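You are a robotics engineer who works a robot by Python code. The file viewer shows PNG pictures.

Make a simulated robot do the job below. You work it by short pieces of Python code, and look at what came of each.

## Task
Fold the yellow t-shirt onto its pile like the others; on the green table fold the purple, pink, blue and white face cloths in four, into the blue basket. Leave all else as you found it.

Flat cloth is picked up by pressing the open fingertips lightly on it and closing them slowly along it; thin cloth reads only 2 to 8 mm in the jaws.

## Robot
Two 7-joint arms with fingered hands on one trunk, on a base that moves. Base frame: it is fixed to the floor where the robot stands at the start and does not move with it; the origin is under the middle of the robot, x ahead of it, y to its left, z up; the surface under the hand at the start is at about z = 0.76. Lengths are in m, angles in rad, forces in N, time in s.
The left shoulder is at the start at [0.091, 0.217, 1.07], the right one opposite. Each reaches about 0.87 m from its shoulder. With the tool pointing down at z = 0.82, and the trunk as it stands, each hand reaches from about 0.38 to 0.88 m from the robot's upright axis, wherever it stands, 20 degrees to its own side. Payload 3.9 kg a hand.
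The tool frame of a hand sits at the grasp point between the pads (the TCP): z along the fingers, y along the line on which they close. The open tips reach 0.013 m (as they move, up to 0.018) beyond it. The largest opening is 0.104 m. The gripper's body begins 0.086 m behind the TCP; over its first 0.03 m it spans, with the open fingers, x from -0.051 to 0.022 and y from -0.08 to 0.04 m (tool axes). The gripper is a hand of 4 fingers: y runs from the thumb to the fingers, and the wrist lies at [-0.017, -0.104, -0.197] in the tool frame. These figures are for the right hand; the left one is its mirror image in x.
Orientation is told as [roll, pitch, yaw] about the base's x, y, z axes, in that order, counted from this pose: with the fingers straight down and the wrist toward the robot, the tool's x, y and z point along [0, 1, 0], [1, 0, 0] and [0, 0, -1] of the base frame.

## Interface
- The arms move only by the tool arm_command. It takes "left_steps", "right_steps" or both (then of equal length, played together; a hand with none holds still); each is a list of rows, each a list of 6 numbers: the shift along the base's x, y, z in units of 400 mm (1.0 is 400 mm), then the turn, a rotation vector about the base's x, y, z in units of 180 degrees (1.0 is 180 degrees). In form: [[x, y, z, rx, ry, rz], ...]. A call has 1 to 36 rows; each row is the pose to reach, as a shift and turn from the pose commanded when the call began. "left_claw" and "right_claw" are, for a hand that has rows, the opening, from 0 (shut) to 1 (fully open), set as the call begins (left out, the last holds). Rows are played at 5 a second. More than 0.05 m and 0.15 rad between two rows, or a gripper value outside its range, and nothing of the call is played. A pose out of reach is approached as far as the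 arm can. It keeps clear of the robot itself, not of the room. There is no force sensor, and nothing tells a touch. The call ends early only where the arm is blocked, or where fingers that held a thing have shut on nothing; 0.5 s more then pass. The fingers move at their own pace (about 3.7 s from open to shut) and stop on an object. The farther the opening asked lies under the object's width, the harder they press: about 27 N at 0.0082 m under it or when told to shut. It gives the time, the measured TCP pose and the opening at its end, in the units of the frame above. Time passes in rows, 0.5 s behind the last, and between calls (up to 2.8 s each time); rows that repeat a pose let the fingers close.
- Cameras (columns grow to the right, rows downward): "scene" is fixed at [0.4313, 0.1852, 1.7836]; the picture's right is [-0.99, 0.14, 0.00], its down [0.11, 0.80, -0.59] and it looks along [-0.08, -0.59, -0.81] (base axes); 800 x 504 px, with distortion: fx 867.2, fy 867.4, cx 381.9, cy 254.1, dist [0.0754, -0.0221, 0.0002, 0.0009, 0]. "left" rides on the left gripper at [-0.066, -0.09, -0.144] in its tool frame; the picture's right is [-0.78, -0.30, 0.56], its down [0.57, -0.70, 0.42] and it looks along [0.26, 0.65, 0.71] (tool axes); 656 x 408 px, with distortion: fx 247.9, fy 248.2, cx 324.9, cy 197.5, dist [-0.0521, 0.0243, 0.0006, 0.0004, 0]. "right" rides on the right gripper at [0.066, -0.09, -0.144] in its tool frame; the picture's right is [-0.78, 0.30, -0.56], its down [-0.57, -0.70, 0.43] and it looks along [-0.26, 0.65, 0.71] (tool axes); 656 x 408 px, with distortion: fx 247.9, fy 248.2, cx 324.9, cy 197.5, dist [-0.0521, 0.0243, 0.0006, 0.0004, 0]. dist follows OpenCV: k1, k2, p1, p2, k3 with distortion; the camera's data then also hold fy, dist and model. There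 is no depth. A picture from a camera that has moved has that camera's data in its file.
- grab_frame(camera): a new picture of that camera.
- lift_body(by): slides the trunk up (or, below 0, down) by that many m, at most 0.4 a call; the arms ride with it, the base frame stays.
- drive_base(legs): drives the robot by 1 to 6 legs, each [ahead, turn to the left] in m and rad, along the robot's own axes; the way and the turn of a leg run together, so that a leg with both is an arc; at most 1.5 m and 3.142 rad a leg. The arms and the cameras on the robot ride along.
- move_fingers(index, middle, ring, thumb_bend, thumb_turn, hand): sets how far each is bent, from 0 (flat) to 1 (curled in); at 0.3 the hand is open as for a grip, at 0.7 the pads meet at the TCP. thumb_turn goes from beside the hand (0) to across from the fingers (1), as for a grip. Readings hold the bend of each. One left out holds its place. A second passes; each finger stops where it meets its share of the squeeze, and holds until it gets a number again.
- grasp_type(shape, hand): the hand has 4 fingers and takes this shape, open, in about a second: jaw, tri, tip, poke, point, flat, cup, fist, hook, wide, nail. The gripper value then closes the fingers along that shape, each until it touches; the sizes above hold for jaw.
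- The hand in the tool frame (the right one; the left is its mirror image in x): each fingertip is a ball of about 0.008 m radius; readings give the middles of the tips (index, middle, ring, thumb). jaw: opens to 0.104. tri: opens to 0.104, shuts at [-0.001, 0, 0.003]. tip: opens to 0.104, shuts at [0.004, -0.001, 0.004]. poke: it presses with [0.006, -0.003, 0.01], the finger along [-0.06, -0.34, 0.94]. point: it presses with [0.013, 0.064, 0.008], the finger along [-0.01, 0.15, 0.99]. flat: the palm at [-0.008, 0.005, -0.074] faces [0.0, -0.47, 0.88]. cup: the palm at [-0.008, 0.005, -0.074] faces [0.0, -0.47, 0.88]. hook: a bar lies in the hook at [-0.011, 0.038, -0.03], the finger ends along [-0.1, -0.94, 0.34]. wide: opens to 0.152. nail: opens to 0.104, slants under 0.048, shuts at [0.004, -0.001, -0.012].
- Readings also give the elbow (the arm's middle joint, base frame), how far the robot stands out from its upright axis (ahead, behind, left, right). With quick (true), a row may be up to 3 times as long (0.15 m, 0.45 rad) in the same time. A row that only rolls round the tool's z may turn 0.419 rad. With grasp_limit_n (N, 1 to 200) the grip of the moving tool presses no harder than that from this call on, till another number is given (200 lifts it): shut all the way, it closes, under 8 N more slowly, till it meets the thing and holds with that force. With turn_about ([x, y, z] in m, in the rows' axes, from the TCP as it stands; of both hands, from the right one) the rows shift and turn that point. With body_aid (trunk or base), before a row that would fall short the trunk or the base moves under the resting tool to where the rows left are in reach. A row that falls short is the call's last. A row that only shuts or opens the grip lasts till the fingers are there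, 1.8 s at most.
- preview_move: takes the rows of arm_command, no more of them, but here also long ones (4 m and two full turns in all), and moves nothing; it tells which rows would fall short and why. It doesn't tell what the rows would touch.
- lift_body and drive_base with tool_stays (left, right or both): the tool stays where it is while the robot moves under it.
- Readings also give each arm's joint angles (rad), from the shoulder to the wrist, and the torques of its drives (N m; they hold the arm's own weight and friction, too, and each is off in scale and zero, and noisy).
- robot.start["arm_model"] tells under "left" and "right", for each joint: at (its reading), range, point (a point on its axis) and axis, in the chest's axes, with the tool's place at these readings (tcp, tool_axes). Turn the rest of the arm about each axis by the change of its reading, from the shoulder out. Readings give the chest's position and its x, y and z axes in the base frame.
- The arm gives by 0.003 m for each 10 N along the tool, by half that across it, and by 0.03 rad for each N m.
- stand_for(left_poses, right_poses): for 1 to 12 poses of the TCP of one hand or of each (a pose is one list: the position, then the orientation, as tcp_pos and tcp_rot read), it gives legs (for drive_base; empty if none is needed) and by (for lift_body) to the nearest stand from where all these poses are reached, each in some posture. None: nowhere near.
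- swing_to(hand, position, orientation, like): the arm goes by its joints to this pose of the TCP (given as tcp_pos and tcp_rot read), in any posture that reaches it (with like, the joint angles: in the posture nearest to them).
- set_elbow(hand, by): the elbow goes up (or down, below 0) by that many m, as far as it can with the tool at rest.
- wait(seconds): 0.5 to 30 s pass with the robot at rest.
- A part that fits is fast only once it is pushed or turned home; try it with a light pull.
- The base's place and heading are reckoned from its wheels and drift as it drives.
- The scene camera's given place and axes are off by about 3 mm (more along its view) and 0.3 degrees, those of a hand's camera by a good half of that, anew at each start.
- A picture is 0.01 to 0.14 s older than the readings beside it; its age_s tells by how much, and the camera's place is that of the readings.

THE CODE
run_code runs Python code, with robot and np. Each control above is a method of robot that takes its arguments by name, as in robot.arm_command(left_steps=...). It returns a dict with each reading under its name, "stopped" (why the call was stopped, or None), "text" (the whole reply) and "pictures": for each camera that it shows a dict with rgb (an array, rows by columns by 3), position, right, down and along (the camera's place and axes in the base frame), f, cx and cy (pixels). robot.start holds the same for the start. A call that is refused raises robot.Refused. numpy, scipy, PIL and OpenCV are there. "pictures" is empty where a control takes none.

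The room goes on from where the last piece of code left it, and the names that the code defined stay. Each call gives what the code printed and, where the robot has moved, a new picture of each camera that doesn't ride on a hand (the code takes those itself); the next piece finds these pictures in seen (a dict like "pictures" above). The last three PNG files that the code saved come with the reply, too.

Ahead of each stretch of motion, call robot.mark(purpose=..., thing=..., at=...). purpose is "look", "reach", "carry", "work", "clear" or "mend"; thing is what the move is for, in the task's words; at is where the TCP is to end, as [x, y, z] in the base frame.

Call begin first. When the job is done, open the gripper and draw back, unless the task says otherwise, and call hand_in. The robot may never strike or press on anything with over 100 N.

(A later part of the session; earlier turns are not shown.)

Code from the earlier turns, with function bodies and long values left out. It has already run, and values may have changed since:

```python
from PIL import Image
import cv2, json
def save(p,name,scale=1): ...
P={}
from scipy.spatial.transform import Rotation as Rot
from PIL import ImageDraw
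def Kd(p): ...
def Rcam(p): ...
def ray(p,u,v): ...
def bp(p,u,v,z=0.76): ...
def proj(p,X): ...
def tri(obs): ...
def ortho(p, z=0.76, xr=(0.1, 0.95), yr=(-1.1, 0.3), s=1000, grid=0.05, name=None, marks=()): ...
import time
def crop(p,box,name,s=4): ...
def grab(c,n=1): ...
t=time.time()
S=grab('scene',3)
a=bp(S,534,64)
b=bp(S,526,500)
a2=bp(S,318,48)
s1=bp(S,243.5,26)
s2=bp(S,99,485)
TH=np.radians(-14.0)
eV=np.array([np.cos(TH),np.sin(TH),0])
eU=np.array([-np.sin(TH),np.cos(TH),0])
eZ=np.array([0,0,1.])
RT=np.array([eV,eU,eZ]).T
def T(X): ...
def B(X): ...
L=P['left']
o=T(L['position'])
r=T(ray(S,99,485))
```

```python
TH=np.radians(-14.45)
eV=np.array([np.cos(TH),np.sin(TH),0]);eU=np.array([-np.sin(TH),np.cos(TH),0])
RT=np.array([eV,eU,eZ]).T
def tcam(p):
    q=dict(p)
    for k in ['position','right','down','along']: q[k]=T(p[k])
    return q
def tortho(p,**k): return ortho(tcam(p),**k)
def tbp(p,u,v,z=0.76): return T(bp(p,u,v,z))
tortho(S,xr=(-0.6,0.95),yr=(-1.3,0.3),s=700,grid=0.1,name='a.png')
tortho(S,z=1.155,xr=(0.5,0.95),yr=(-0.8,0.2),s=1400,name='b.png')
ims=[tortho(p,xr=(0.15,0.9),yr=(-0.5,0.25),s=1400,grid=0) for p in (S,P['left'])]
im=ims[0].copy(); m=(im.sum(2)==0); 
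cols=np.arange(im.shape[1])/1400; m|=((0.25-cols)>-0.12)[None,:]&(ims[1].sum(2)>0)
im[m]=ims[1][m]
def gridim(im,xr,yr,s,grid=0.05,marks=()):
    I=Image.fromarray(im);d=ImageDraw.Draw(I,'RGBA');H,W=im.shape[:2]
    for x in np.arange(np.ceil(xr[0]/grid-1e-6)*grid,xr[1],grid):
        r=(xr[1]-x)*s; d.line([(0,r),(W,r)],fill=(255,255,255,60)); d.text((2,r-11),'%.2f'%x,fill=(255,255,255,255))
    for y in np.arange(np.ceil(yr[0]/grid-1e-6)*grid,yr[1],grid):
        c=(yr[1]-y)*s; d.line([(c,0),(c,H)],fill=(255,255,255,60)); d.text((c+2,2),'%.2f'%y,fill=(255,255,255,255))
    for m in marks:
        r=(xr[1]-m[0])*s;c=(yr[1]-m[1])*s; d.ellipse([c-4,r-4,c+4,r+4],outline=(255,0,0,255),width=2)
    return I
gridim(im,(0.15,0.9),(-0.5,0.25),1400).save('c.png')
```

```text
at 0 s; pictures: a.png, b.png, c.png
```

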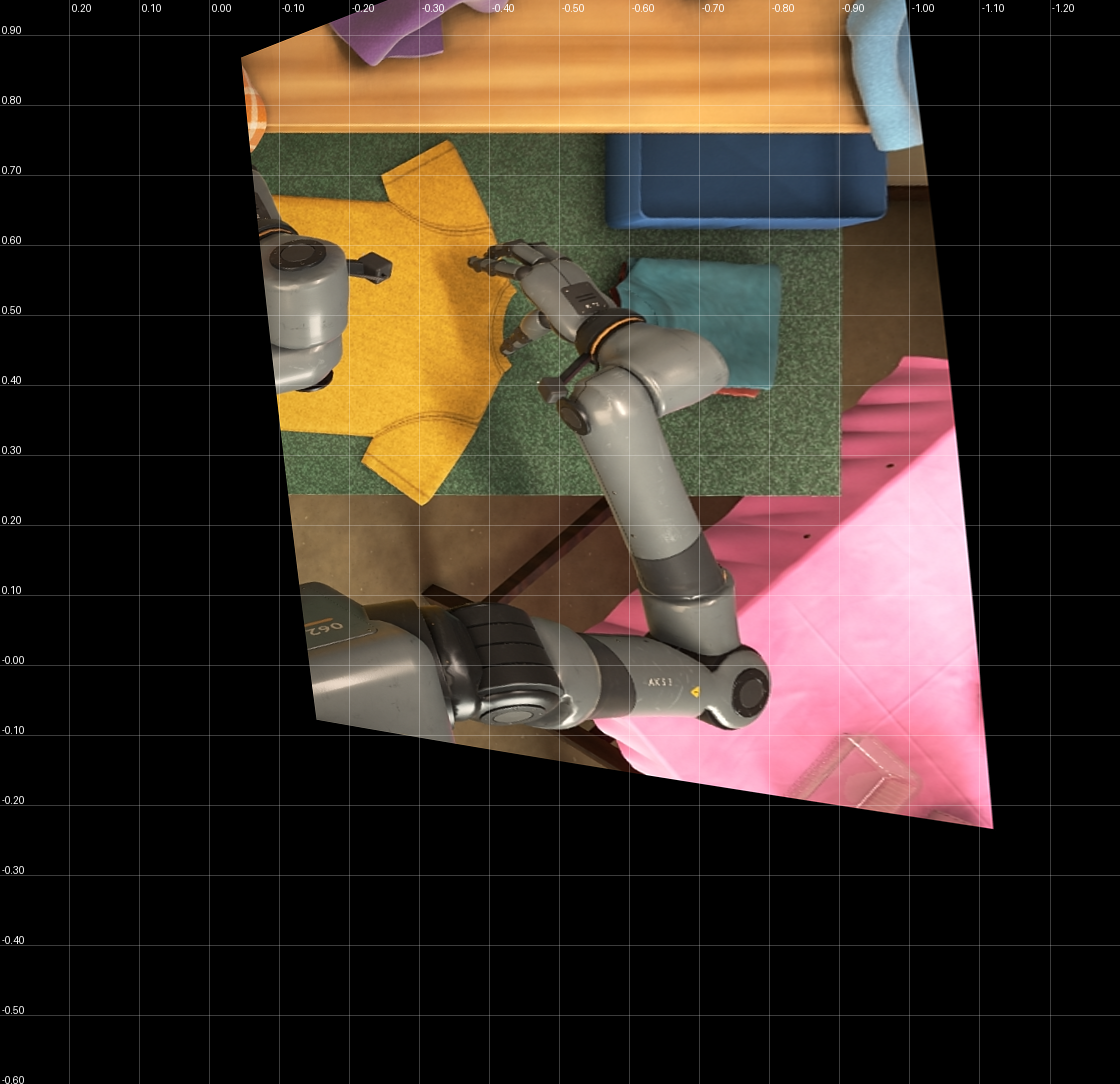

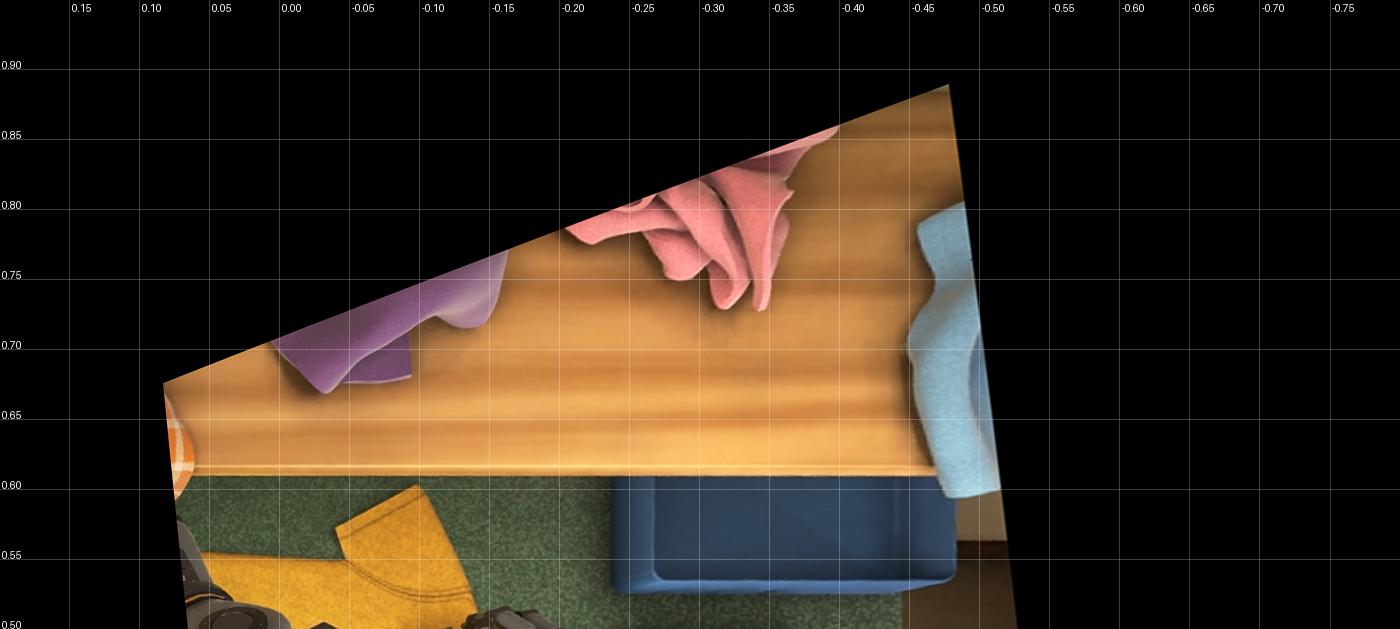

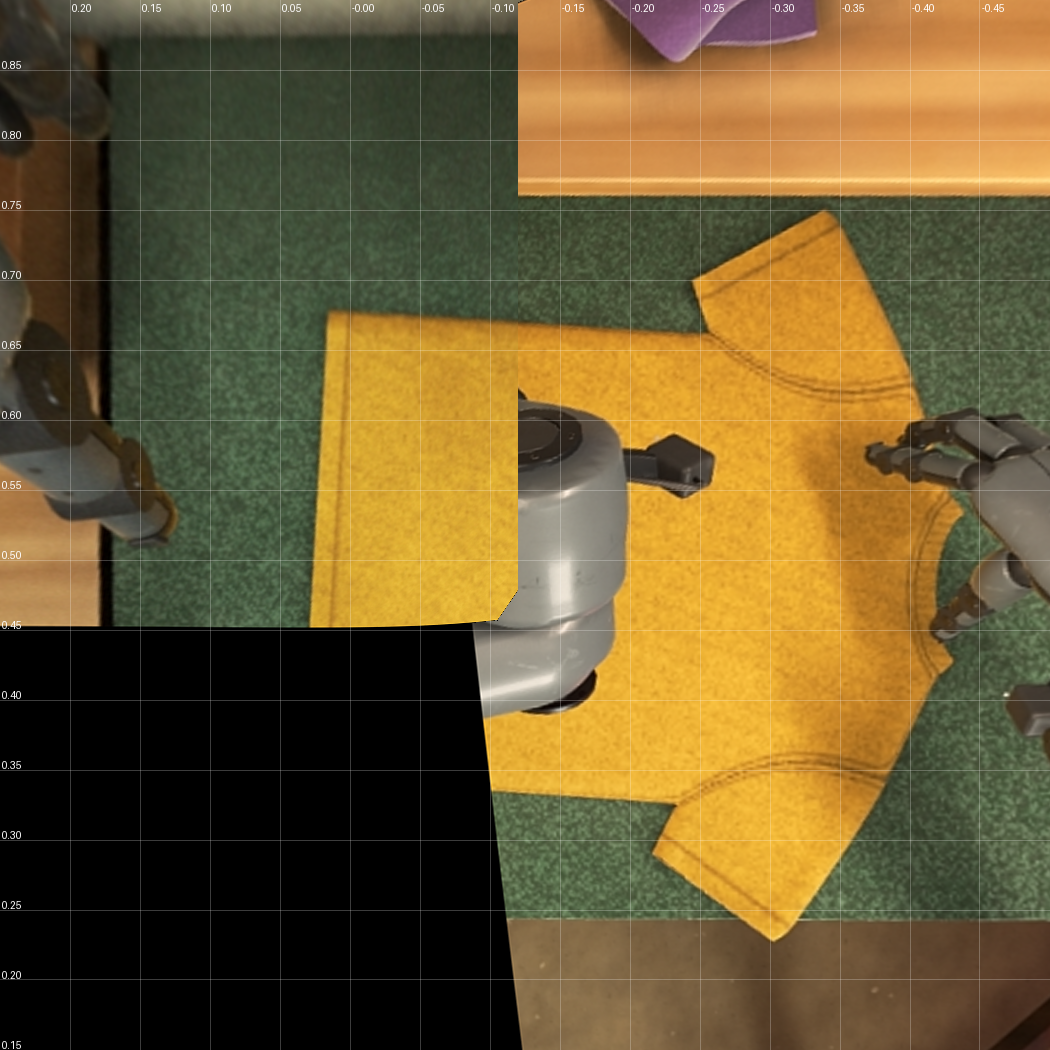

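```python
AM=robot.start['arm_model']
R0=np.array([[0,1,0],[1,0,0],[0,0,-1.]]).T  # columns: tool x,y,z in base
def rpy2R(r): return Rot.from_euler('xyz',r).as_matrix()@R0
def R2rpy(R): return Rot.from_matrix(R@R0.T).as_euler('xyz')
def rodr(a,t):
    K=np.array([[0,-a[2],a[1]],[a[2],0,-a[0]],[-a[1],a[0],0]]); return np.eye(3)+np.sin(t)*K+(1-np.cos(t))*K@K
MD={}
for h in AM:
    m=AM[h]; ax=np.array(m['axis']);ax/=np.linalg.norm(ax,axis=1)[:,None]
    U_,_,V_=np.linalg.svd(np.array(m['tool_axes']).T)
    MD[h]=dict(q0=np.array(m['at']),rg=np.array(m['range']),pt=np.array(m['point']),ax=ax,tcp=np.array(m['tcp']),R=U_@V_)
def fk(h,q):
    m=MD[h];R=np.eye(3);t=np.zeros(3);pts=[];axs=[]
    for i in range(7):
        pts.append(R@m['pt'][i]+t);axs.append(R@m['ax'][i])
        Ri=rodr(m['ax'][i],q[i]-m['q0'][i]); t=t+R@(m['pt'][i]-Ri@m['pt'][i]); R=R@Ri
    return R@m['tcp']+t,R@m['R'],np.array(pts),np.array(axs)
def ik(h,p,R,q,it=80,cen=0.15):
    m=MD[h];q=np.array(q,float);lo,hi=m['rg'].T;mid=(lo+hi)/2;hw=(hi-lo)/2
    for k in range(it):
        x,Rx,pts,axs=fk(h,q)
        e=np.r_[p-x,0.3*Rot.from_matrix(R@Rx.T).as_rotvec()]
        J=np.vstack([np.cross(axs,x-pts).T,0.3*axs.T])
        Ji=J.T@np.linalg.inv(J@J.T+1e-4*np.eye(6))
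        dq=Ji@e
        if k<it-10: dq+=(np.eye(7)-Ji@J)@(-cen*((q-mid)/hw)**5*3)
        n=np.abs(dq).max()
        if n>0.25: dq*=0.25/n
        q=np.clip(q+dq,lo+0.02,hi-0.02)
        if n<1e-4: break
    x,Rx,pts,axs=fk(h,q)
    return q,np.linalg.norm(p-x),np.linalg.norm(Rot.from_matrix(R@Rx.T).as_rotvec()),np.min(np.minimum(q-lo,hi-q)),pts
def Rz(d): return Rot.from_euler('z',d,degrees=True).as_matrix()
def ori(yaw=0,pitch=0,roll=0):
    # table-frame tool orientation; yaw: direction of thumb->fingers from +v (deg), pitch>0: fingertips point forward; roll about tool y
    return Rz(yaw)@Rot.from_euler('y',-pitch,degrees=True).as_matrix()@Rot.from_euler('x',roll,degrees=True).as_matrix()@R0
def test(stand,h,p,R,q=None,zc=1.05):
    Rb=Rz(stand[2]); pc=Rb.T@(np.array(p)-np.array([stand[0],stand[1],zc]))
    q,e,er,mg,pts=ik(h,pc,Rb.T@R,MD[h]['q0'] if q is None else q)
    return q,e,er,mg,pts@Rb.T+np.array([stand[0],stand[1],zc])
poses=[('left',(0.36,0.02,0.775),ori(0)),('left',(0.66,0.0,0.775),ori(0)),('right',(0.27,-0.29,0.775),ori(0)),('right',(0.72,-0.31,0.775),ori(0)),
('right',(0.48,-0.42,0.78),ori(90)),('right',(0.48,0.02,0.79),ori(90)),('left',(0.48,-0.42,0.78),ori(-90)),('left',(0.48,0.02,0.79),ori(-90)),('right',(0.48,-0.2,0.78),ori(90)),('right',(0.48,-0.79,0.82),ori(90)),('right',(0.48,-0.79,0.82),ori(0)),
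('right',(0.76,-0.78,0.80),ori(0,30)),('right',(0.70,-0.3,1.17),ori(0,30)),('right',(0.70,-0.55,1.17),ori(0,30)),('left',(0.35,-0.17,0.775),ori(-45)),('right',(0.35,-0.45,0.775),ori(45))]
for st in [(0,0,-10),(-0.1,-0.15,0),(-0.12,-0.25,0)]:
    print(st)
    for h,p,R in poses:
        q,e,er,mg,pts=test(st,h,p,R); print('  ',h,p,'%.3f %.3f mg %.2f'%(e,er,mg),q.round(2),pts[3].round(2))
```

```text
(0, 0, -10)
   left (0.36, 0.02, 0.775) 0.000 0.000 mg 0.08 [-0.4  -0.07 -0.91  2.43 -0.79 -1.65  0.53] [0.01 0.18 0.78]
   left (0.66, 0.0, 0.775) 0.000 0.000 mg 0.74 [ 1.11  0.89 -1.28  1.78  0.69 -1.26  1.44] [0.38 0.32 1.  ]
   right (0.27, -0.29, 0.775) 0.176 0.432 mg 0.02 [-0.8   0.1  -0.25  2.49  0.06 -1.51 -0.12] [-0.16 -0.2   0.83]
   right (0.72, -0.31, 0.775) 0.000 0.000 mg 1.03 [ 1.04  0.7  -0.95  1.2   0.9  -0.98  0.54] [ 0.27 -0.4   0.97]
   right (0.48, -0.42, 0.78) 0.000 0.000 mg 0.49 [ 0.75  1.22 -0.65  1.48  2.01 -1.52 -1.42] [ 0.15 -0.5   1.  ]
   right (0.48, 0.02, 0.79) 0.000 0.000 mg 0.67 [ 1.1   0.6  -1.08  1.84  1.52 -1.1  -0.43] [ 0.29 -0.37  0.97]
   left (0.48, -0.42, 0.78) 0.000 0.001 mg 0.14 [ 1.56 -0.27 -1.22  0.59  1.6  -0.87 -0.34] [ 0.32 -0.01  1.02]
   left (0.48, 0.02, 0.79) 0.000 0.000 mg 0.30 [ 0.71  1.2  -0.79  2.21  1.57 -1.01 -0.38] [0.3  0.42 0.99]
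   right (0.48, -0.2, 0.78) 0.000 0.000 mg 0.61 [ 0.82  1.04 -0.79  1.9   1.79 -1.26 -0.89] [ 0.19 -0.47  0.97]
   right (0.48, -0.79, 0.82) 0.136 0.216 mg 0.02 [ 1.2   1.16 -0.73  0.44  1.59 -1.99 -2.18] [ 0.21 -0.47  1.07]
   right (0.48, -0.79, 0.82) 0.023 0.017 mg 0.27 [ 1.06  1.12 -0.5   0.3   1.57 -1.21 -0.93] [ 0.2  -0.48  1.05]
   right (0.76, -0.78, 0.8) 0.186 0.098 mg 0.14 [ 1.14  0.73 -0.08  0.18  1.61 -0.78 -1.22] [ 0.27 -0.41  1.02]
   right (0.7, -0.3, 1.17) 0.062 0.102 mg 0.02 [-0.9   2.55  1.14  1.45  1.45 -0.54  0.9 ] [ 0.15 -0.42  1.23]
   right (0.7, -0.55, 1.17) 0.152 0.230 mg 0.02 [-1.13  2.55  1.37  0.5   2.39 -0.76 -0.4 ] [ 0.17 -0.43  1.2 ]
   left (0.35, -0.17, 0.775) 0.000 0.000 mg 0.21 [ 1.09  0.6  -1.47  2.31  0.46 -1.4   1.36] [0.39 0.25 0.95]
   right (0.35, -0.45, 0.775) 0.000 0.000 mg 0.39 [-0.36  1.16  0.35  2.13  1.66 -1.24 -0.71] [-0.06 -0.49  0.95]
(-0.1, -0.15, 0)
   left (0.36, 0.02, 0.775) 0.000 0.000 mg 0.03 [ 0.36  1.21 -0.79  2.48  0.42 -1.37  1.28] [0.07 0.33 0.95]
   left (0.66, 0.0, 0.775) 0.000 0.000 mg 0.99 [ 1.13  0.68 -1.12  1.23  0.83 -1.02  0.89] [0.25 0.18 0.98]
   right (0.27, -0.29, 0.775) 0.022 0.060 mg 0.02 [-0.38 -0.02 -0.64  2.49 -0.47 -1.62  0.25] [-0.11 -0.35  0.77]
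   right (0.72, -0.31, 0.775) 0.000 0.000 mg 0.60 [ 1.26  0.4  -1.04  0.64  0.93 -0.9   0.57] [ 0.27 -0.39  0.99]
   right (0.48, -0.42, 0.78) 0.000 0.000 mg 0.61 [ 0.77  1.1  -0.64  1.51  1.88 -1.4  -1.15] [ 0.15 -0.6   0.98]
   right (0.48, 0.02, 0.79) 0.000 0.000 mg 0.66 [ 1.27  0.26 -1.05  1.22  1.51 -1.09 -0.52] [ 0.27 -0.35  0.98]
   left (0.48, -0.42, 0.78) 0.000 0.001 mg 0.22 [ 1.5  -0.19 -1.05  0.54  1.64 -1.03 -0.72] [ 0.23 -0.08  1.02]
   left (0.48, 0.02, 0.79) 0.000 0.000 mg 0.70 [ 0.86  1.   -0.74  1.63  1.8  -1.3  -0.93] [0.18 0.27 0.98]
   right (0.48, -0.2, 0.78) 0.000 0.000 mg 0.81 [ 0.98  0.79 -0.87  1.63  1.65 -1.2  -0.72] [ 0.22 -0.52  0.97]
   right (0.48, -0.79, 0.82) 0.086 0.106 mg 0.02 [ 1.1   1.14 -0.54  0.47  1.61 -1.99 -1.97] [ 0.18 -0.59  1.05]
   right (0.48, -0.79, 0.82) 0.000 0.000 mg 0.94 [ 0.38  1.31 -0.14  1.19  1.43 -1.06 -0.26] [ 0.06 -0.64  0.99]
   right (0.76, -0.78, 0.8) 0.146 0.109 mg 0.17 [ 1.12  0.72 -0.2   0.2   1.64 -0.6  -1.08] [ 0.24 -0.5   1.01]
   right (0.7, -0.3, 1.17) 0.194 0.289 mg 0.02 [-1.02  2.55  1.22  1.27  1.26 -0.69  1.13] [ 0.13 -0.54  1.21]
   right (0.7, -0.55, 1.17) 0.111 0.156 mg 0.02 [-1.13  2.55  1.26  0.8   1.96 -0.59  0.17] [ 0.14 -0.55  1.2 ]
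   left (0.35, -0.17, 0.775) 0.000 0.000 mg 0.21 [ 0.86  0.89 -1.18  2.3   0.65 -1.13  0.82] [0.19 0.25 0.95]
   right (0.35, -0.45, 0.775) 0.000 0.000 mg 0.22 [-0.26  1.33  0.08  2.29  1.42 -0.96 -0.23] [-0.04 -0.65  0.98]
(-0.12, -0.25, 0)
   left (0.36, 0.02, 0.775) 0.000 0.000 mg 0.10 [ 0.19  1.59 -0.61  2.42  0.62 -0.96  1.23] [-0.    0.26  1.05]
   left (0.66, 0.0, 0.775) 0.000 0.000 mg 1.06 [ 1.09  0.76 -1.04  1.1   0.95 -0.93  0.64] [0.22 0.1  0.99]
   right (0.27, -0.29, 0.775) 0.000 0.000 mg 0.19 [-0.17 -0.06 -0.85  2.32 -0.59 -1.7   0.51] [-0.08 -0.43  0.76]
   right (0.72, -0.31, 0.775) 0.031 0.017 mg 0.21 [ 1.48  0.09 -1.7   0.25  1.59 -0.76  0.59] [ 0.25 -0.39  1.01]
   right (0.48, -0.42, 0.78) 0.000 0.000 mg 0.69 [ 0.9   0.94 -0.75  1.52  1.78 -1.32 -0.98] [ 0.17 -0.66  0.97]
   right (0.48, 0.02, 0.79) 0.016 0.006 mg 0.07 [ 1.62 -0.33 -0.89  0.19  1.64 -1.07 -0.92] [ 0.19 -0.28  1.04]
   left (0.48, -0.42, 0.78) 0.000 0.000 mg 0.59 [ 1.29  0.19 -1.03  1.06  1.54 -1.1  -0.62] [ 0.25 -0.07  0.99]
   left (0.48, 0.02, 0.79) 0.000 0.000 mg 0.58 [ 0.86  1.06 -0.68  1.41  1.89 -1.43 -1.18] [0.15 0.19 0.99]
   right (0.48, -0.2, 0.78) 0.000 0.000 mg 0.84 [ 1.11  0.52 -0.95  1.4   1.56 -1.17 -0.65] [ 0.23 -0.54  0.97]
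   right (0.48, -0.79, 0.82) 0.036 0.037 mg 0.10 [ 1.07  1.03 -0.49  0.55  1.64 -1.9  -1.82] [ 0.18 -0.67  1.03]
   right (0.48, -0.79, 0.82) 0.000 0.000 mg 0.98 [ 0.33  1.41 -0.3   1.53  1.36 -0.94  0.13] [ 0.03 -0.75  1.01]
   right (0.76, -0.78, 0.8) 0.088 0.057 mg 0.47 [ 1.01  0.72 -0.54  0.51  1.55 -0.38 -0.6 ] [ 0.21 -0.61  0.97]
   right (0.7, -0.3, 1.17) 0.303 0.449 mg 0.02 [-1.01  2.55  1.24  1.28  1.16 -0.77  1.34] [ 0.11 -0.64  1.22]
   right (0.7, -0.55, 1.17) 0.156 0.220 mg 0.02 [-1.1   2.55  1.22  0.99  1.64 -0.56  0.6 ] [ 0.12 -0.64  1.2 ]
   left (0.35, -0.17, 0.775) 0.000 0.000 mg 0.15 [ 0.65  1.17 -0.95  2.36  0.83 -0.99  0.57] [0.1  0.21 0.97]
   right (0.35, -0.45, 0.775) 0.000 0.000 mg 0.16 [ 0.15  1.29 -0.38  2.36  1.13 -0.96  0.13] [ 0.01 -0.75  0.97]
at 0 s; pictures: none, as the robot has not moved
```

```python
S0=S; L0=P['left']; Rr0=P['right']
robot.mark(purpose='reach',thing='yellow t-shirt',at=B([0.27,-0.29,0.85]).tolist())
r=robot.drive_base(legs=[[-0.11,1.12]])
print(r['text'])
x,y,hd=r['robot x, y, heading']; print(T([x,y,0]),np.degrees(hd-TH))
for c in ['left','right']:
    P[c]=grab(c); save(P[c],c+'.png',2)
```

```text
clock: 3.3
left_tcp_pos: [0.2447, 0.4185, 0.9797]
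left_tcp_rot: [0.0, 0.002, 1.126]
left_finger_gap: 0.1037
left_shape: jaw
left_bend: [0.3, 0.3, 0.3, 0.3, 0.98]
left_fingertips: [[-0.0119, 0.0589, 0.003], [0.0114, 0.0598, 0.0034], [0.0349, 0.0601, 0.0], [0.0001, -0.0601, 0.0]]
left_joint angles: [1.524, 0.513, -1.091, 1.756, 0.972, -1.695, 1.454]
left_joint torques: [12.41, 3.09, 6.24, -0.62, -1.99, 0.12, 0.05]
left_elbow: [-0.148, 0.396, 1.0802]
right_tcp_pos: [0.5003, 0.1023, 0.8534]
right_tcp_rot: [-0.009, 0.002, 1.113]
right_finger_gap: 0.1037
right_shape: jaw
right_bend: [0.3, 0.3, 0.3, 0.3, 0.98]
right_fingertips: [[0.0118, 0.0587, 0.0027], [-0.0108, 0.0601, 0.004], [-0.0351, 0.0593, 0.0], [-0.0005, -0.0601, 0.0005]]
right_joint angles: [-0.766, 1.14, 0.745, 2.365, 1.199, -1.124, 0.312]
right_joint torques: [2.79, 5.18, 9.91, 1.1, -0.62, 0.94, -0.12]
right_elbow: [0.3219, -0.3129, 0.987]
trunk travel left (down, up): [-0.504, 0.436]
robot x, y, heading: [-0.0867, -0.0536, 1.114]
stands out: [0.65, 0.24, 0.31, 0.55]
chest position: [-0.0882, -0.0548, 1.0507]
chest axes: [[0.438, 0.899, -0.0002], [-0.899, 0.438, 0.0006], [0.0006, -0.0001, 1.0]]
[-0.0706 -0.0735  0.    ] 78.27749837757372
at 3 s; pictures: scene, left.png, right.png
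```

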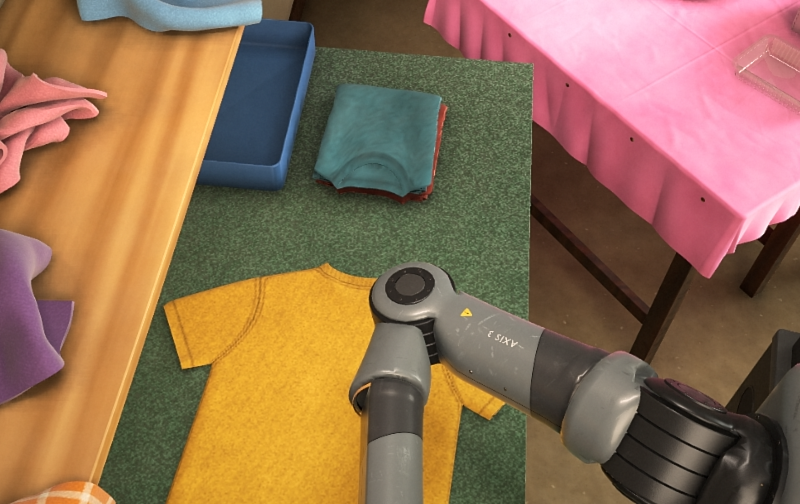

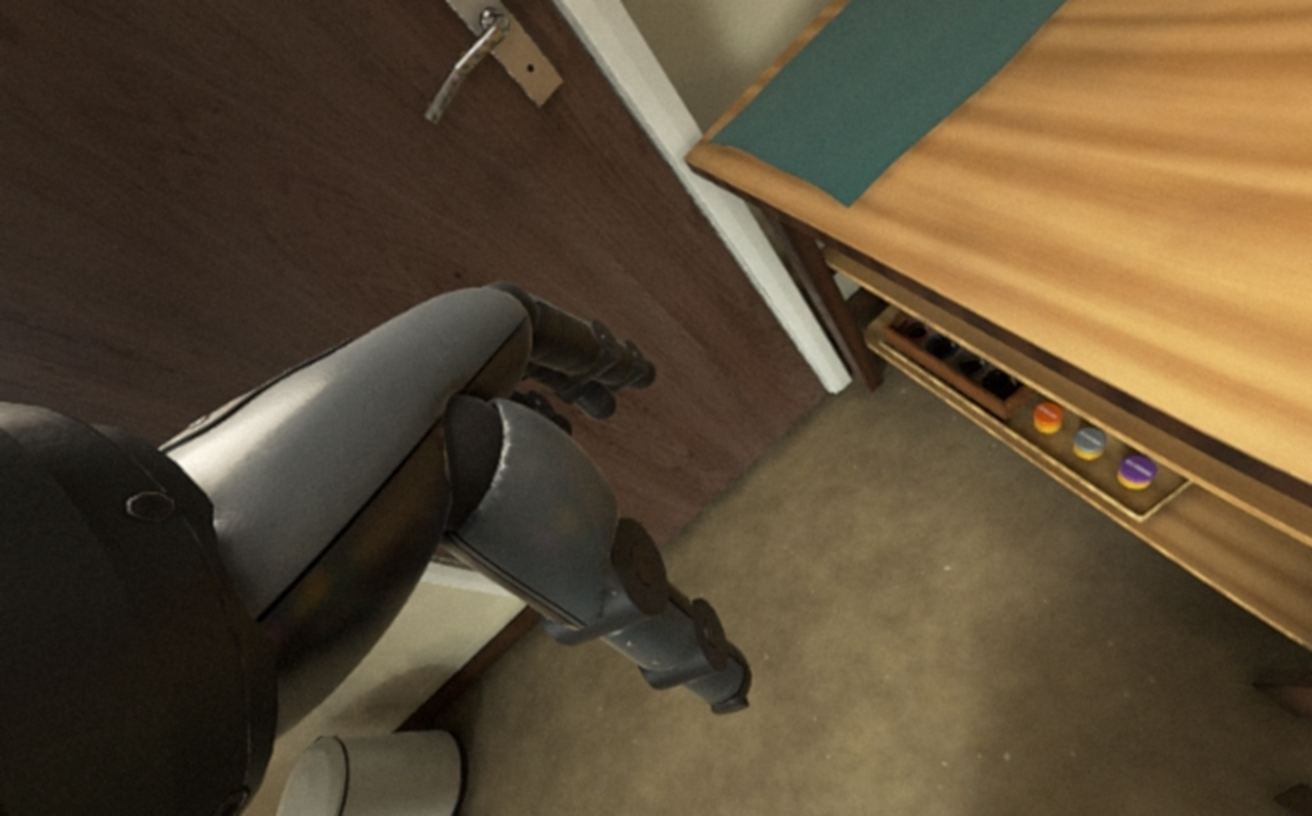

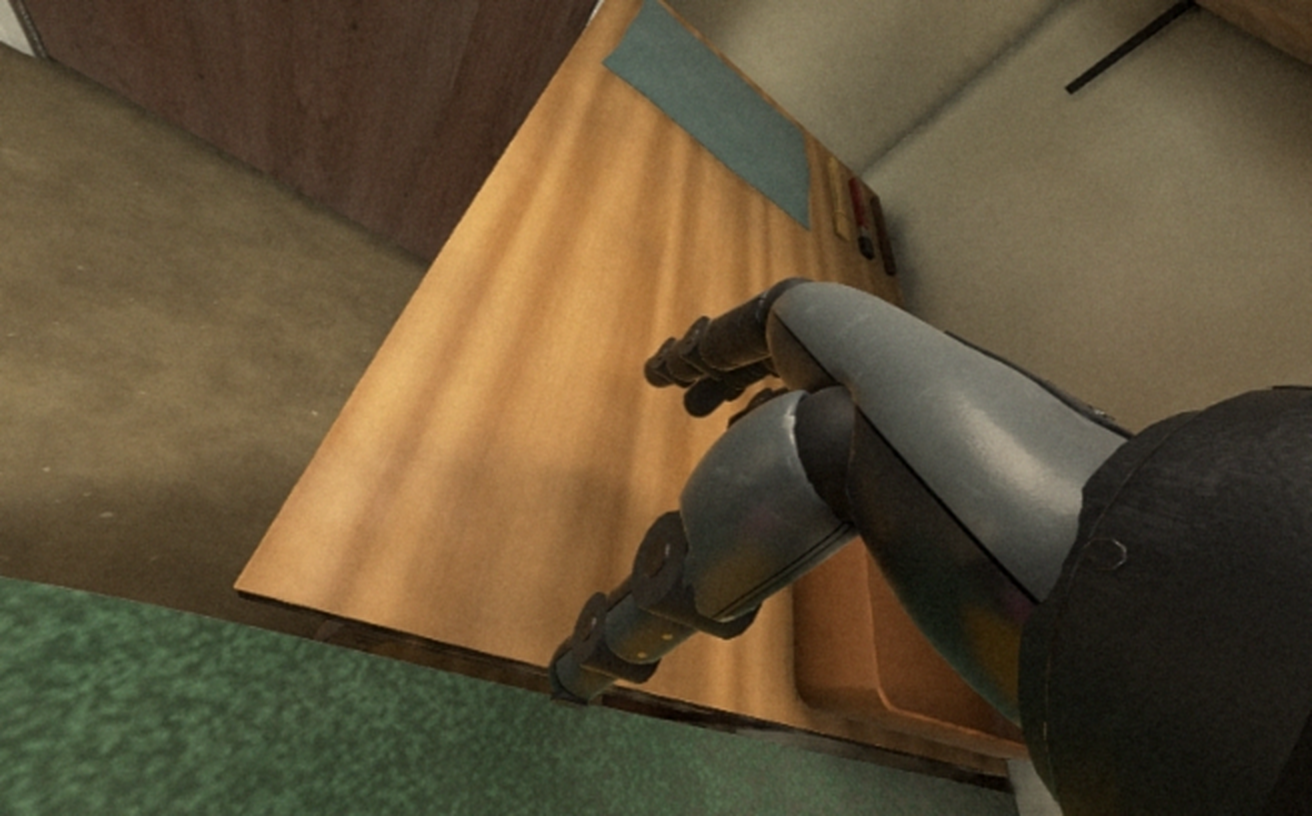

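```python
S=grab('scene',3); S1=S
for z in [0.70,0.76,0.8]: print(z,tbp(S,742,215,z))
for z in [0.55,0.6,0.65]: print(z,tbp(S,708,277,z))
print('foot',tbp(S,748,293,0),tbp(S0,635,372,0))
for z in [0.8,1.0,1.1,1.2]: print('column',z,tbp(S,773,330,z))
tortho(S,z=0.79,xr=(0.3,0.8),yr=(-0.95,-0.45),s=2000,name='a.png')
crop(S,(280,60,480,220),'b.png',6)
```

```text
0.7 [-0.0971 -0.6464  0.7   ]
0.76 [-0.0712 -0.5947  0.76  ]
0.8 [-0.0539 -0.5603  0.8   ]
0.55 [-0.0877 -0.6301  0.55  ]
0.6 [-0.0691 -0.5929  0.6   ]
0.65 [-0.0505 -0.5557  0.65  ]
foot [-0.3823 -1.0014  0.    ] [-0.0987 -0.7484  0.    ]
column 0.8 [-0.0679 -0.3679  0.8   ]
column 1.0 [ 0.0214 -0.2348  1.    ]
column 1.1 [ 0.0661 -0.1682  1.1   ]
column 1.2 [ 0.1107 -0.1016  1.2   ]
at 3 s; pictures: a.png, b.png
```

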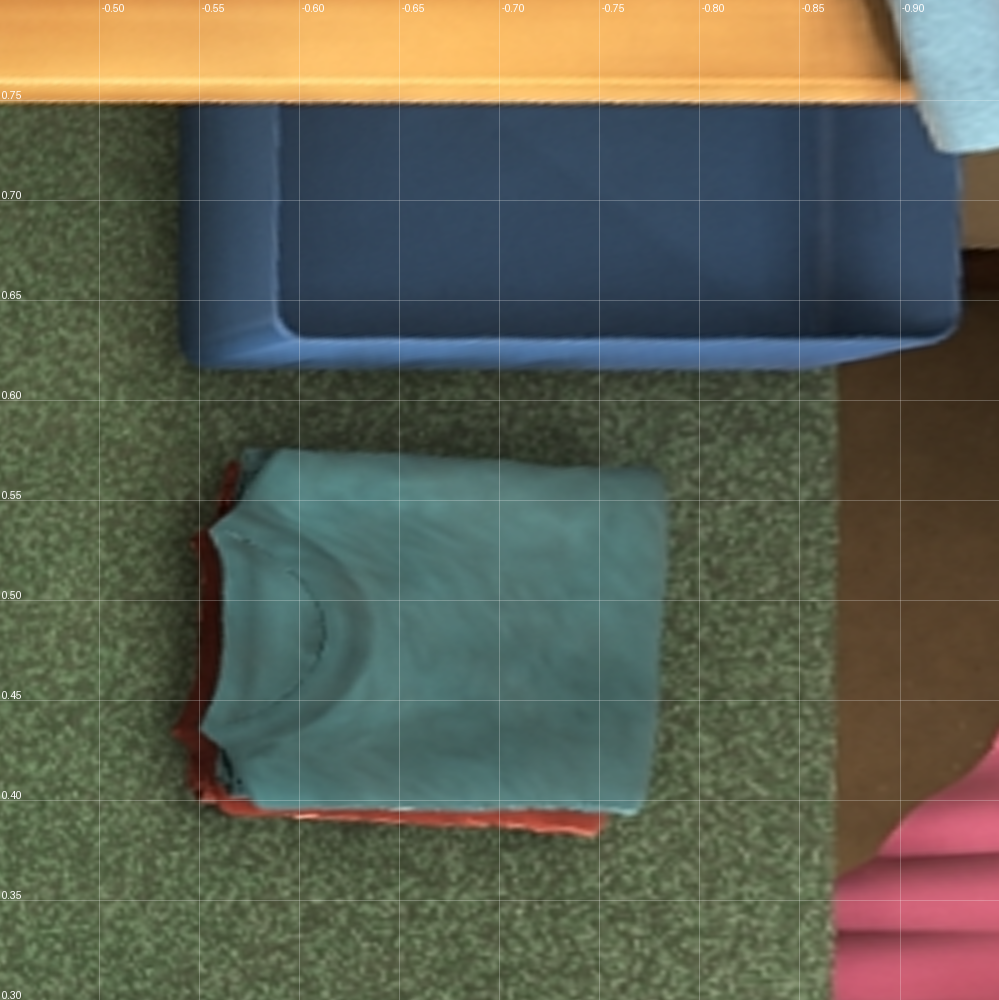

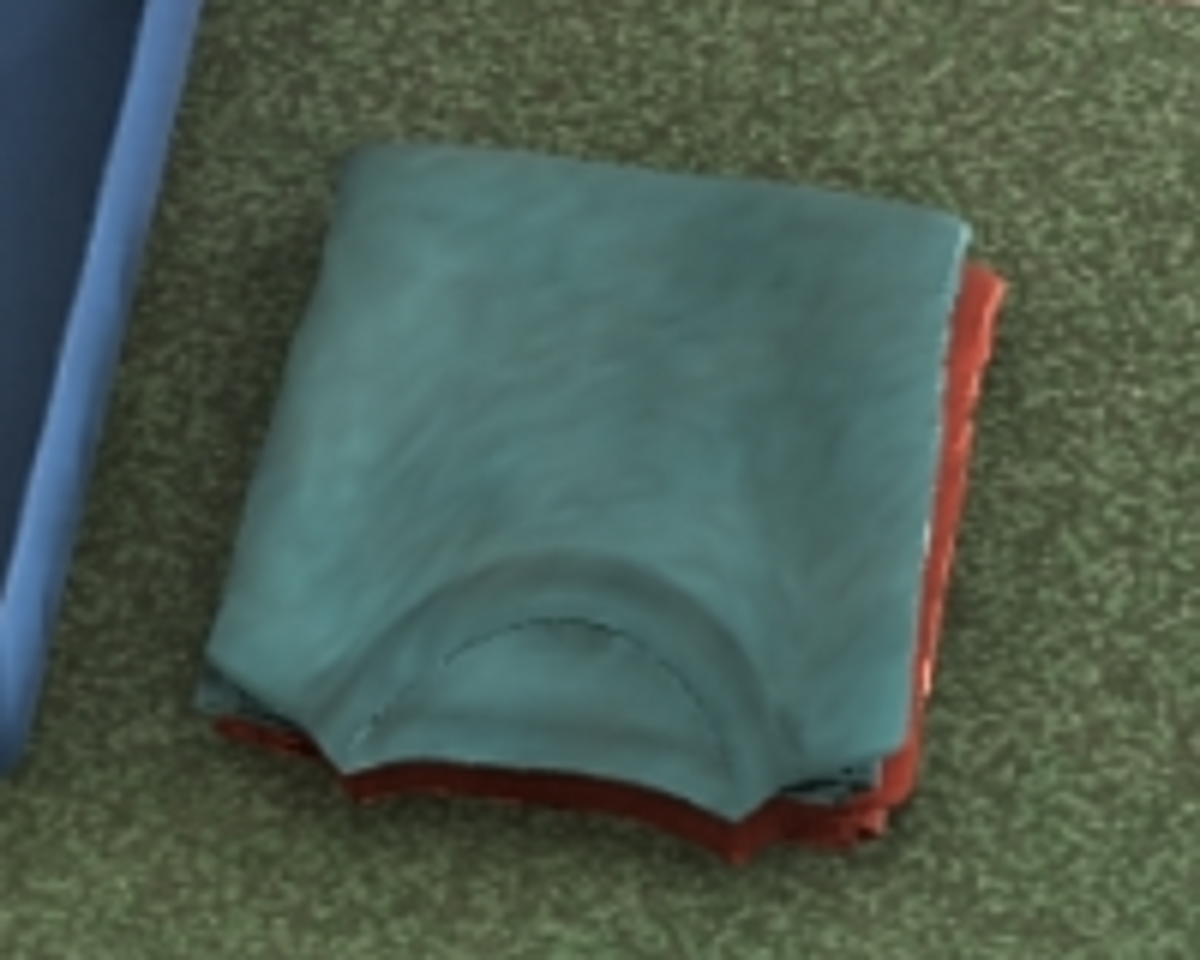

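```python
robot.mark(purpose='reach',thing='yellow t-shirt',at=B([0.29,-0.70,0.85]).tolist())
r=robot.drive_base(legs=[[-0.178,0],[0,-np.radians(78.28)]])
print(r['text']); ST=r
x,y,hd=r['robot x, y, heading']; print(T([x,y,0]),np.degrees(hd-TH))
for c in ['left','right']:
    P[c]=grab(c,2); save(P[c],c+'.png',2)
S=grab('scene',3)
tortho(S,xr=(0.15,0.9),yr=(-0.95,0.25),s=1200,name='a.png')
```

```text
clock: 8.0
left_tcp_pos: [0.3673, -0.4388, 0.9794]
left_tcp_rot: [0.0, 0.0, -0.224]
left_finger_gap: 0.1037
left_shape: jaw
left_bend: [0.3, 0.3, 0.3, 0.3, 0.98]
left_fingertips: [[-0.0119, 0.0589, 0.003], [0.0114, 0.0598, 0.0034], [0.0349, 0.0601, 0.0], [0.0001, -0.0601, 0.0]]
left_joint angles: [1.524, 0.513, -1.091, 1.756, 0.97, -1.696, 1.454]
left_joint torques: [12.0, 3.92, 6.95, -0.43, -2.02, 0.19, 0.16]
left_elbow: [0.2598, -0.0601, 1.0801]
right_tcp_pos: [0.115, -0.7578, 0.8533]
right_tcp_rot: [-0.007, 0.0, -0.236]
right_finger_gap: 0.1037
right_shape: jaw
right_bend: [0.3, 0.3, 0.3, 0.3, 0.98]
right_fingertips: [[0.0118, 0.0587, 0.0027], [-0.0108, 0.0601, 0.004], [-0.0351, 0.0593, 0.0], [-0.0005, -0.0601, 0.0005]]
right_joint angles: [-0.764, 1.138, 0.745, 2.363, 1.199, -1.124, 0.311]
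right_joint torques: [3.49, 6.02, 9.56, 0.8, -0.75, 1.01, -0.06]
right_elbow: [-0.3279, -0.6741, 0.9861]
trunk travel left (down, up): [-0.504, 0.436]
robot x, y, heading: [-0.1678, -0.2173, -0.232]
stands out: [0.64, 0.24, 0.31, 0.55]
chest position: [-0.167, -0.2178, 1.0507]
chest axes: [[0.9731, -0.2302, 0.0001], [0.2302, 0.9731, 0.0006], [-0.0002, -0.0006, 1.0]]
[-0.1083 -0.2523  0.    ] 1.1573791529648985
at 8 s; pictures: scene, left.png, right.png, a.png
```

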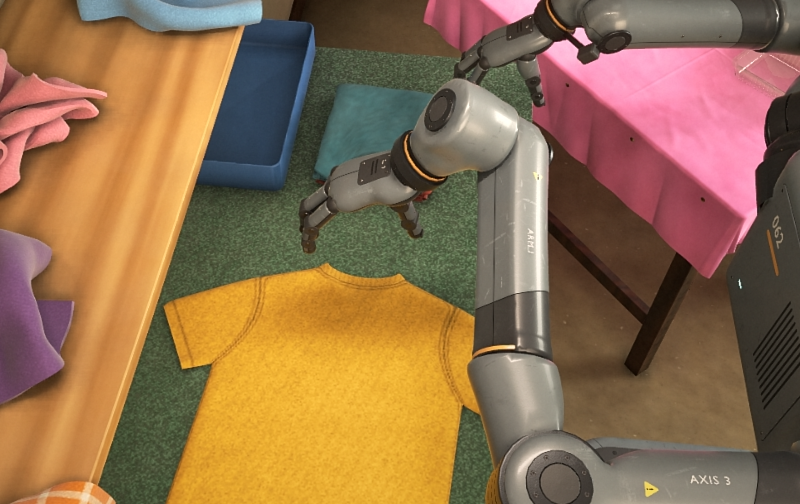

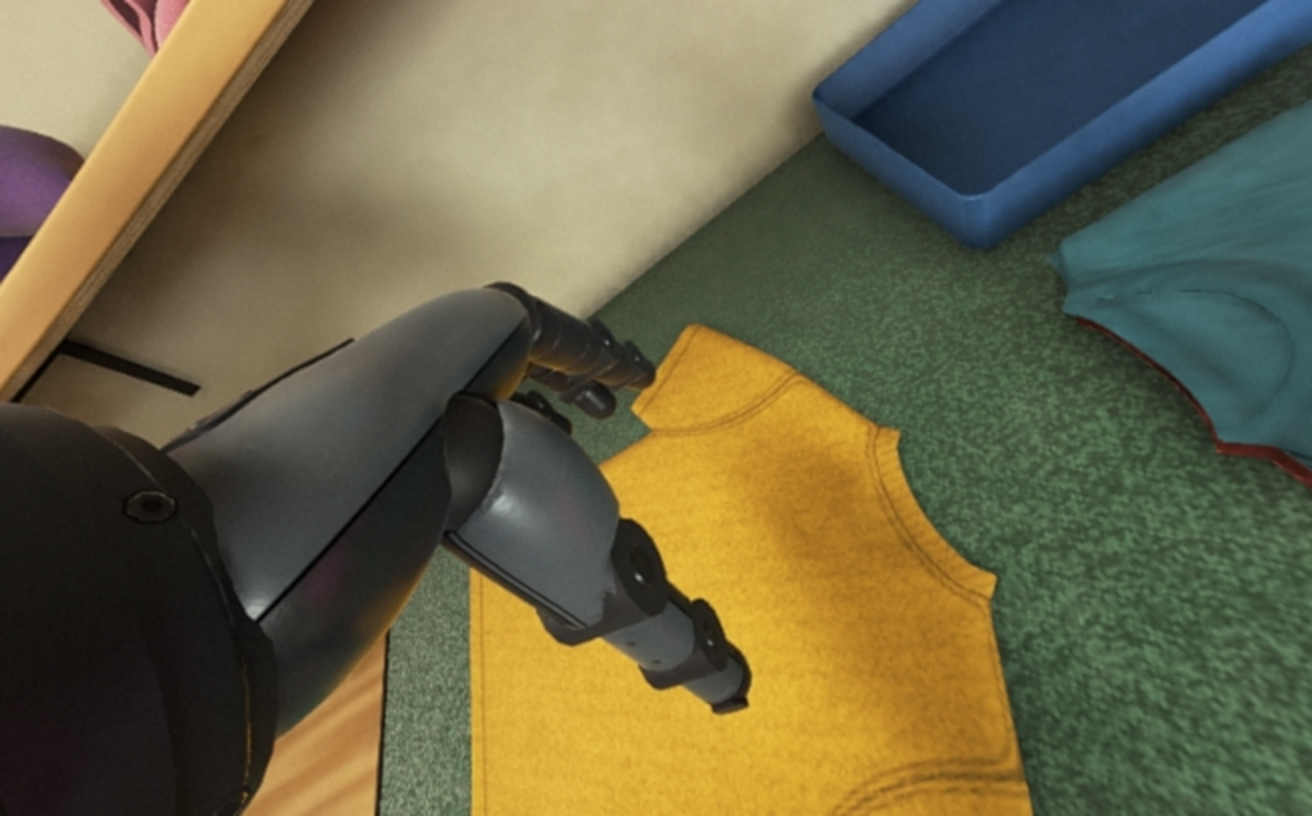

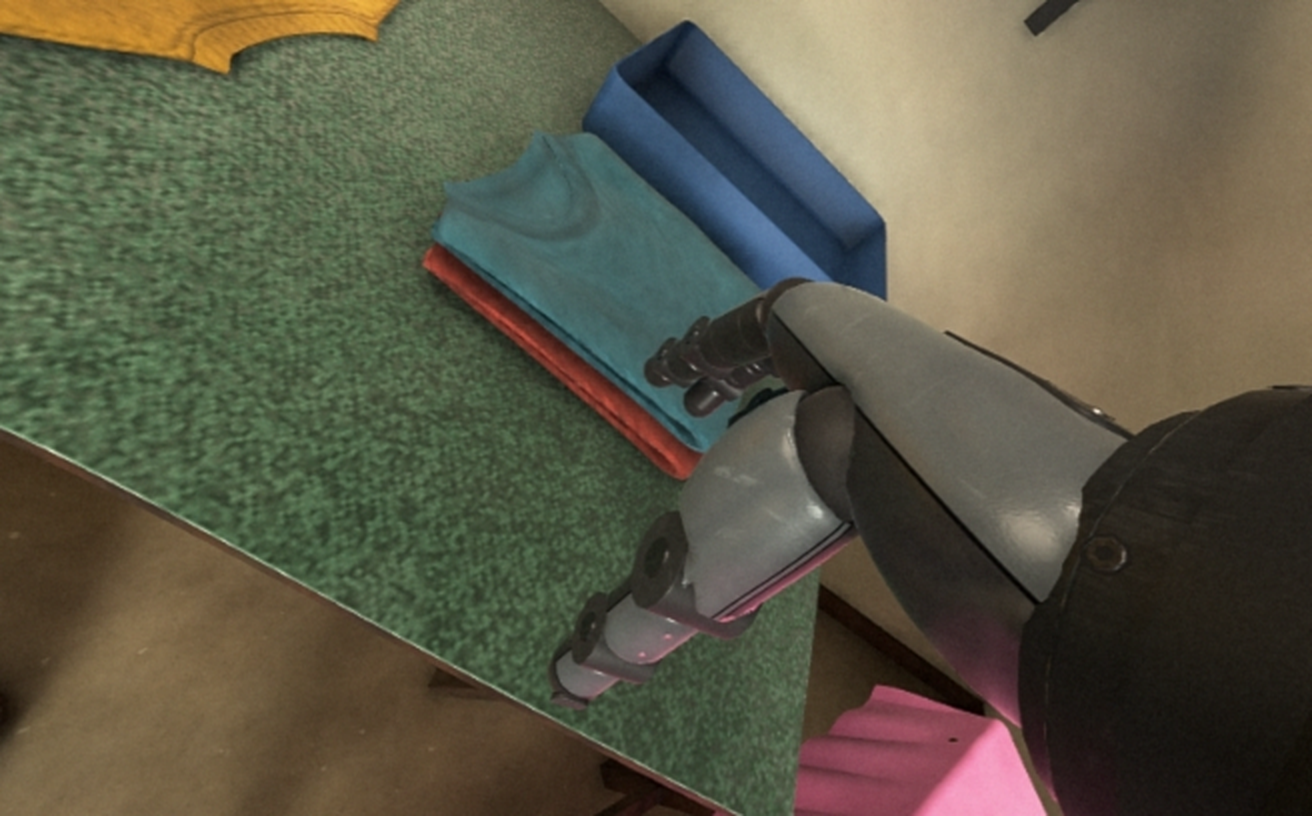

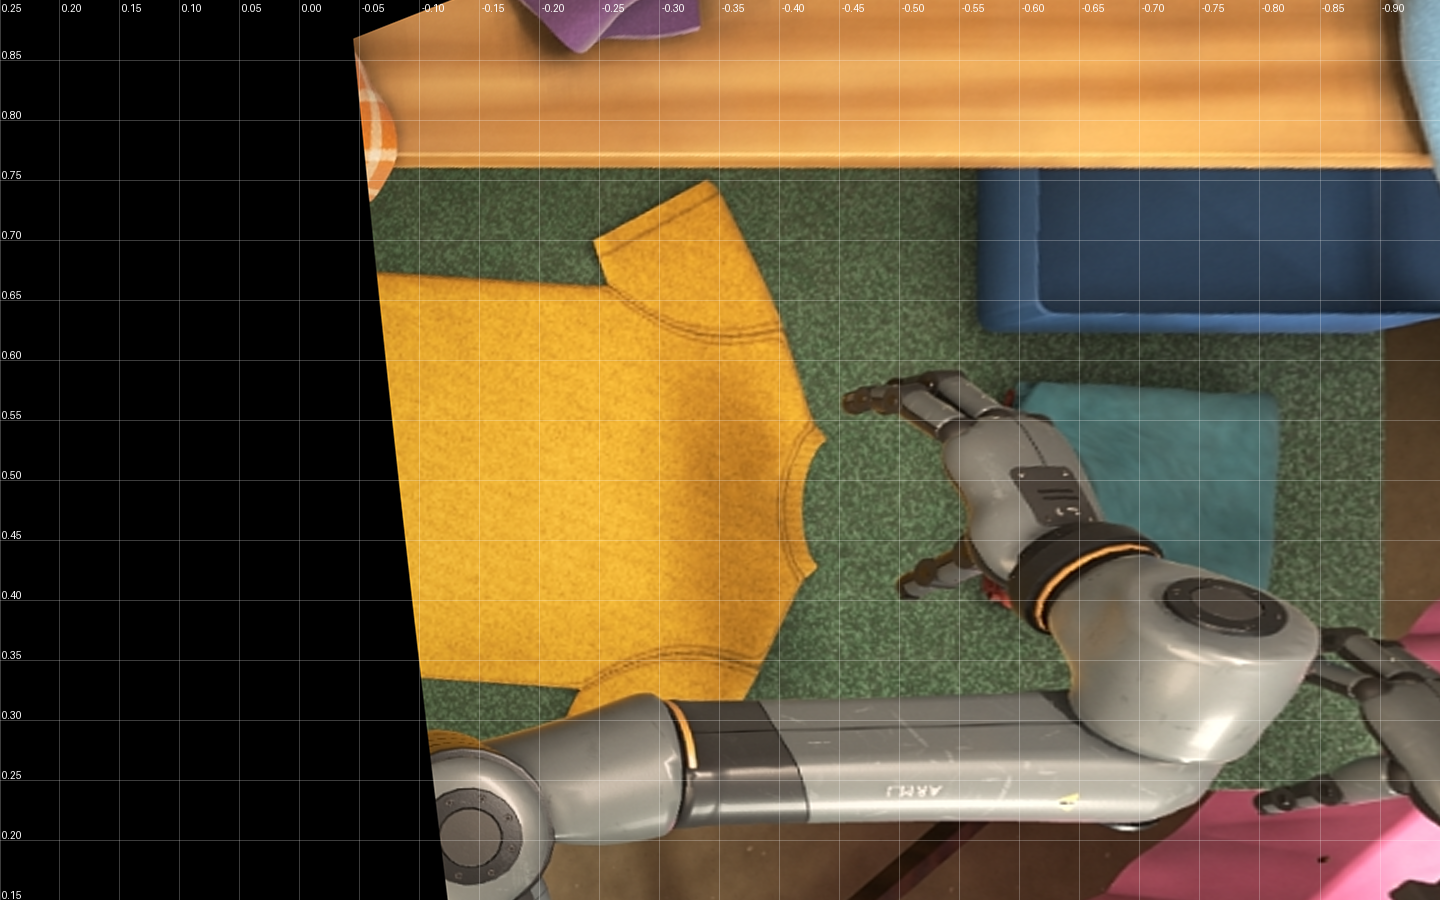

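```python
L1=P['left'];R1=P['right']
sc={'sl_tip':(163.8,305.5),'sl_in':(182,368.3),'armpit':(211.5,364),'col_far':(326.5,262.5),'col_near':(401,273.5)}
lf={'sl_tip':(693,324),'sl_in':(631,409),'armpit':(651,431),'col_far':(900,430),'col_near':(998,577)}
rt={'col_far':(377,41),'col_near':(227,73)}
h2=lambda p:((p[0]+.5)/2-.5,(p[1]+.5)/2-.5)
for k in sc:
    print(k,tbp(S,*sc[k],0.762),tbp(L1,*h2(lf[k]),0.762), tbp(R1,*h2(rt[k]),0.762) if k in rt else '')
# pile and basket by triangulation
def tt(*o):
    X,e=tri(o);return T(X),np.round(e,4)
print('pile col far',tt((S1,337.5,188.7),(L1,*h2((1063,310))),(R1,*h2((535,132)))))
print('pile col near',tt((S1,403,196.5),(L1,*h2((1218,441))),(R1,*h2((445,182)))))
print('basket near-left rim',tt((S1,276,164.5),(L1,*h2((972,196))),(R1,*h2((615,67)))))
print('basket far-left rim',tt((L1,*h2((813,95))),(R1,*h2((690,21)))))
for z in [0.80,0.81,0.82]: print('far-right rim',tbp(R1,*h2((886,222)),z),'near-right',tbp(S1,313,23,z))
print('bracket R',T(ray(R1,*h2((1030,28)))),T(R1['position']))
print('wall',[tbp(L1,*h2(p)) for p in [(600,310),(800,150)]])
ims=[tortho(p,xr=(0.15,0.9),yr=(-0.95,0.25),s=1200,name=n) for p,n in ((L1,'a.png'),(R1,'b.png'))]
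```

```text
sl_tip [ 0.7484 -0.338   0.762 ] [ 0.7487 -0.3313  0.762 ] 
sl_in [ 0.6985 -0.2438  0.762 ] [ 0.7014 -0.2325  0.762 ] 
armpit [ 0.6612 -0.2544  0.762 ] [ 0.6625 -0.2454  0.762 ] 
col_far [ 0.534  -0.4366  0.762 ] [ 0.5354 -0.429   0.762 ] [ 0.5299 -0.442   0.762 ]
col_near [ 0.4245 -0.4293  0.762 ] [ 0.4267 -0.4225  0.762 ] [ 0.4236 -0.4345  0.762 ]
pile col far (array([ 0.537 , -0.5546,  0.7848]), array([0.0042, 0.006 , 0.0028]))
pile col near (array([ 0.4363, -0.5485,  0.7861]), array([0.0042, 0.006 , 0.0027]))
basket near-left rim (array([ 0.6287, -0.5631,  0.8183]), array([0.0036, 0.0054, 0.0026]))
basket far-left rim (array([ 0.8755, -0.5645,  0.8065]), array([0.0036, 0.0036]))
far-right rim [ 0.9185 -0.924   0.8   ] near-right [ 0.6279 -0.9158  0.8   ]
far-right rim [ 0.8825 -0.9095  0.81  ] near-right [ 0.6253 -0.9036  0.81  ]
far-right rim [ 0.8464 -0.895   0.82  ] near-right [ 0.6226 -0.8913  0.82  ]
bracket R [ 0.9595 -0.2795  0.0349] [ 0.2096 -0.6395  0.9966]
wall [array([ 0.8704, -0.2346,  0.76  ]), array([ 0.8738, -0.5286,  0.76  ])]
at 8 s; pictures: a.png, b.png
```

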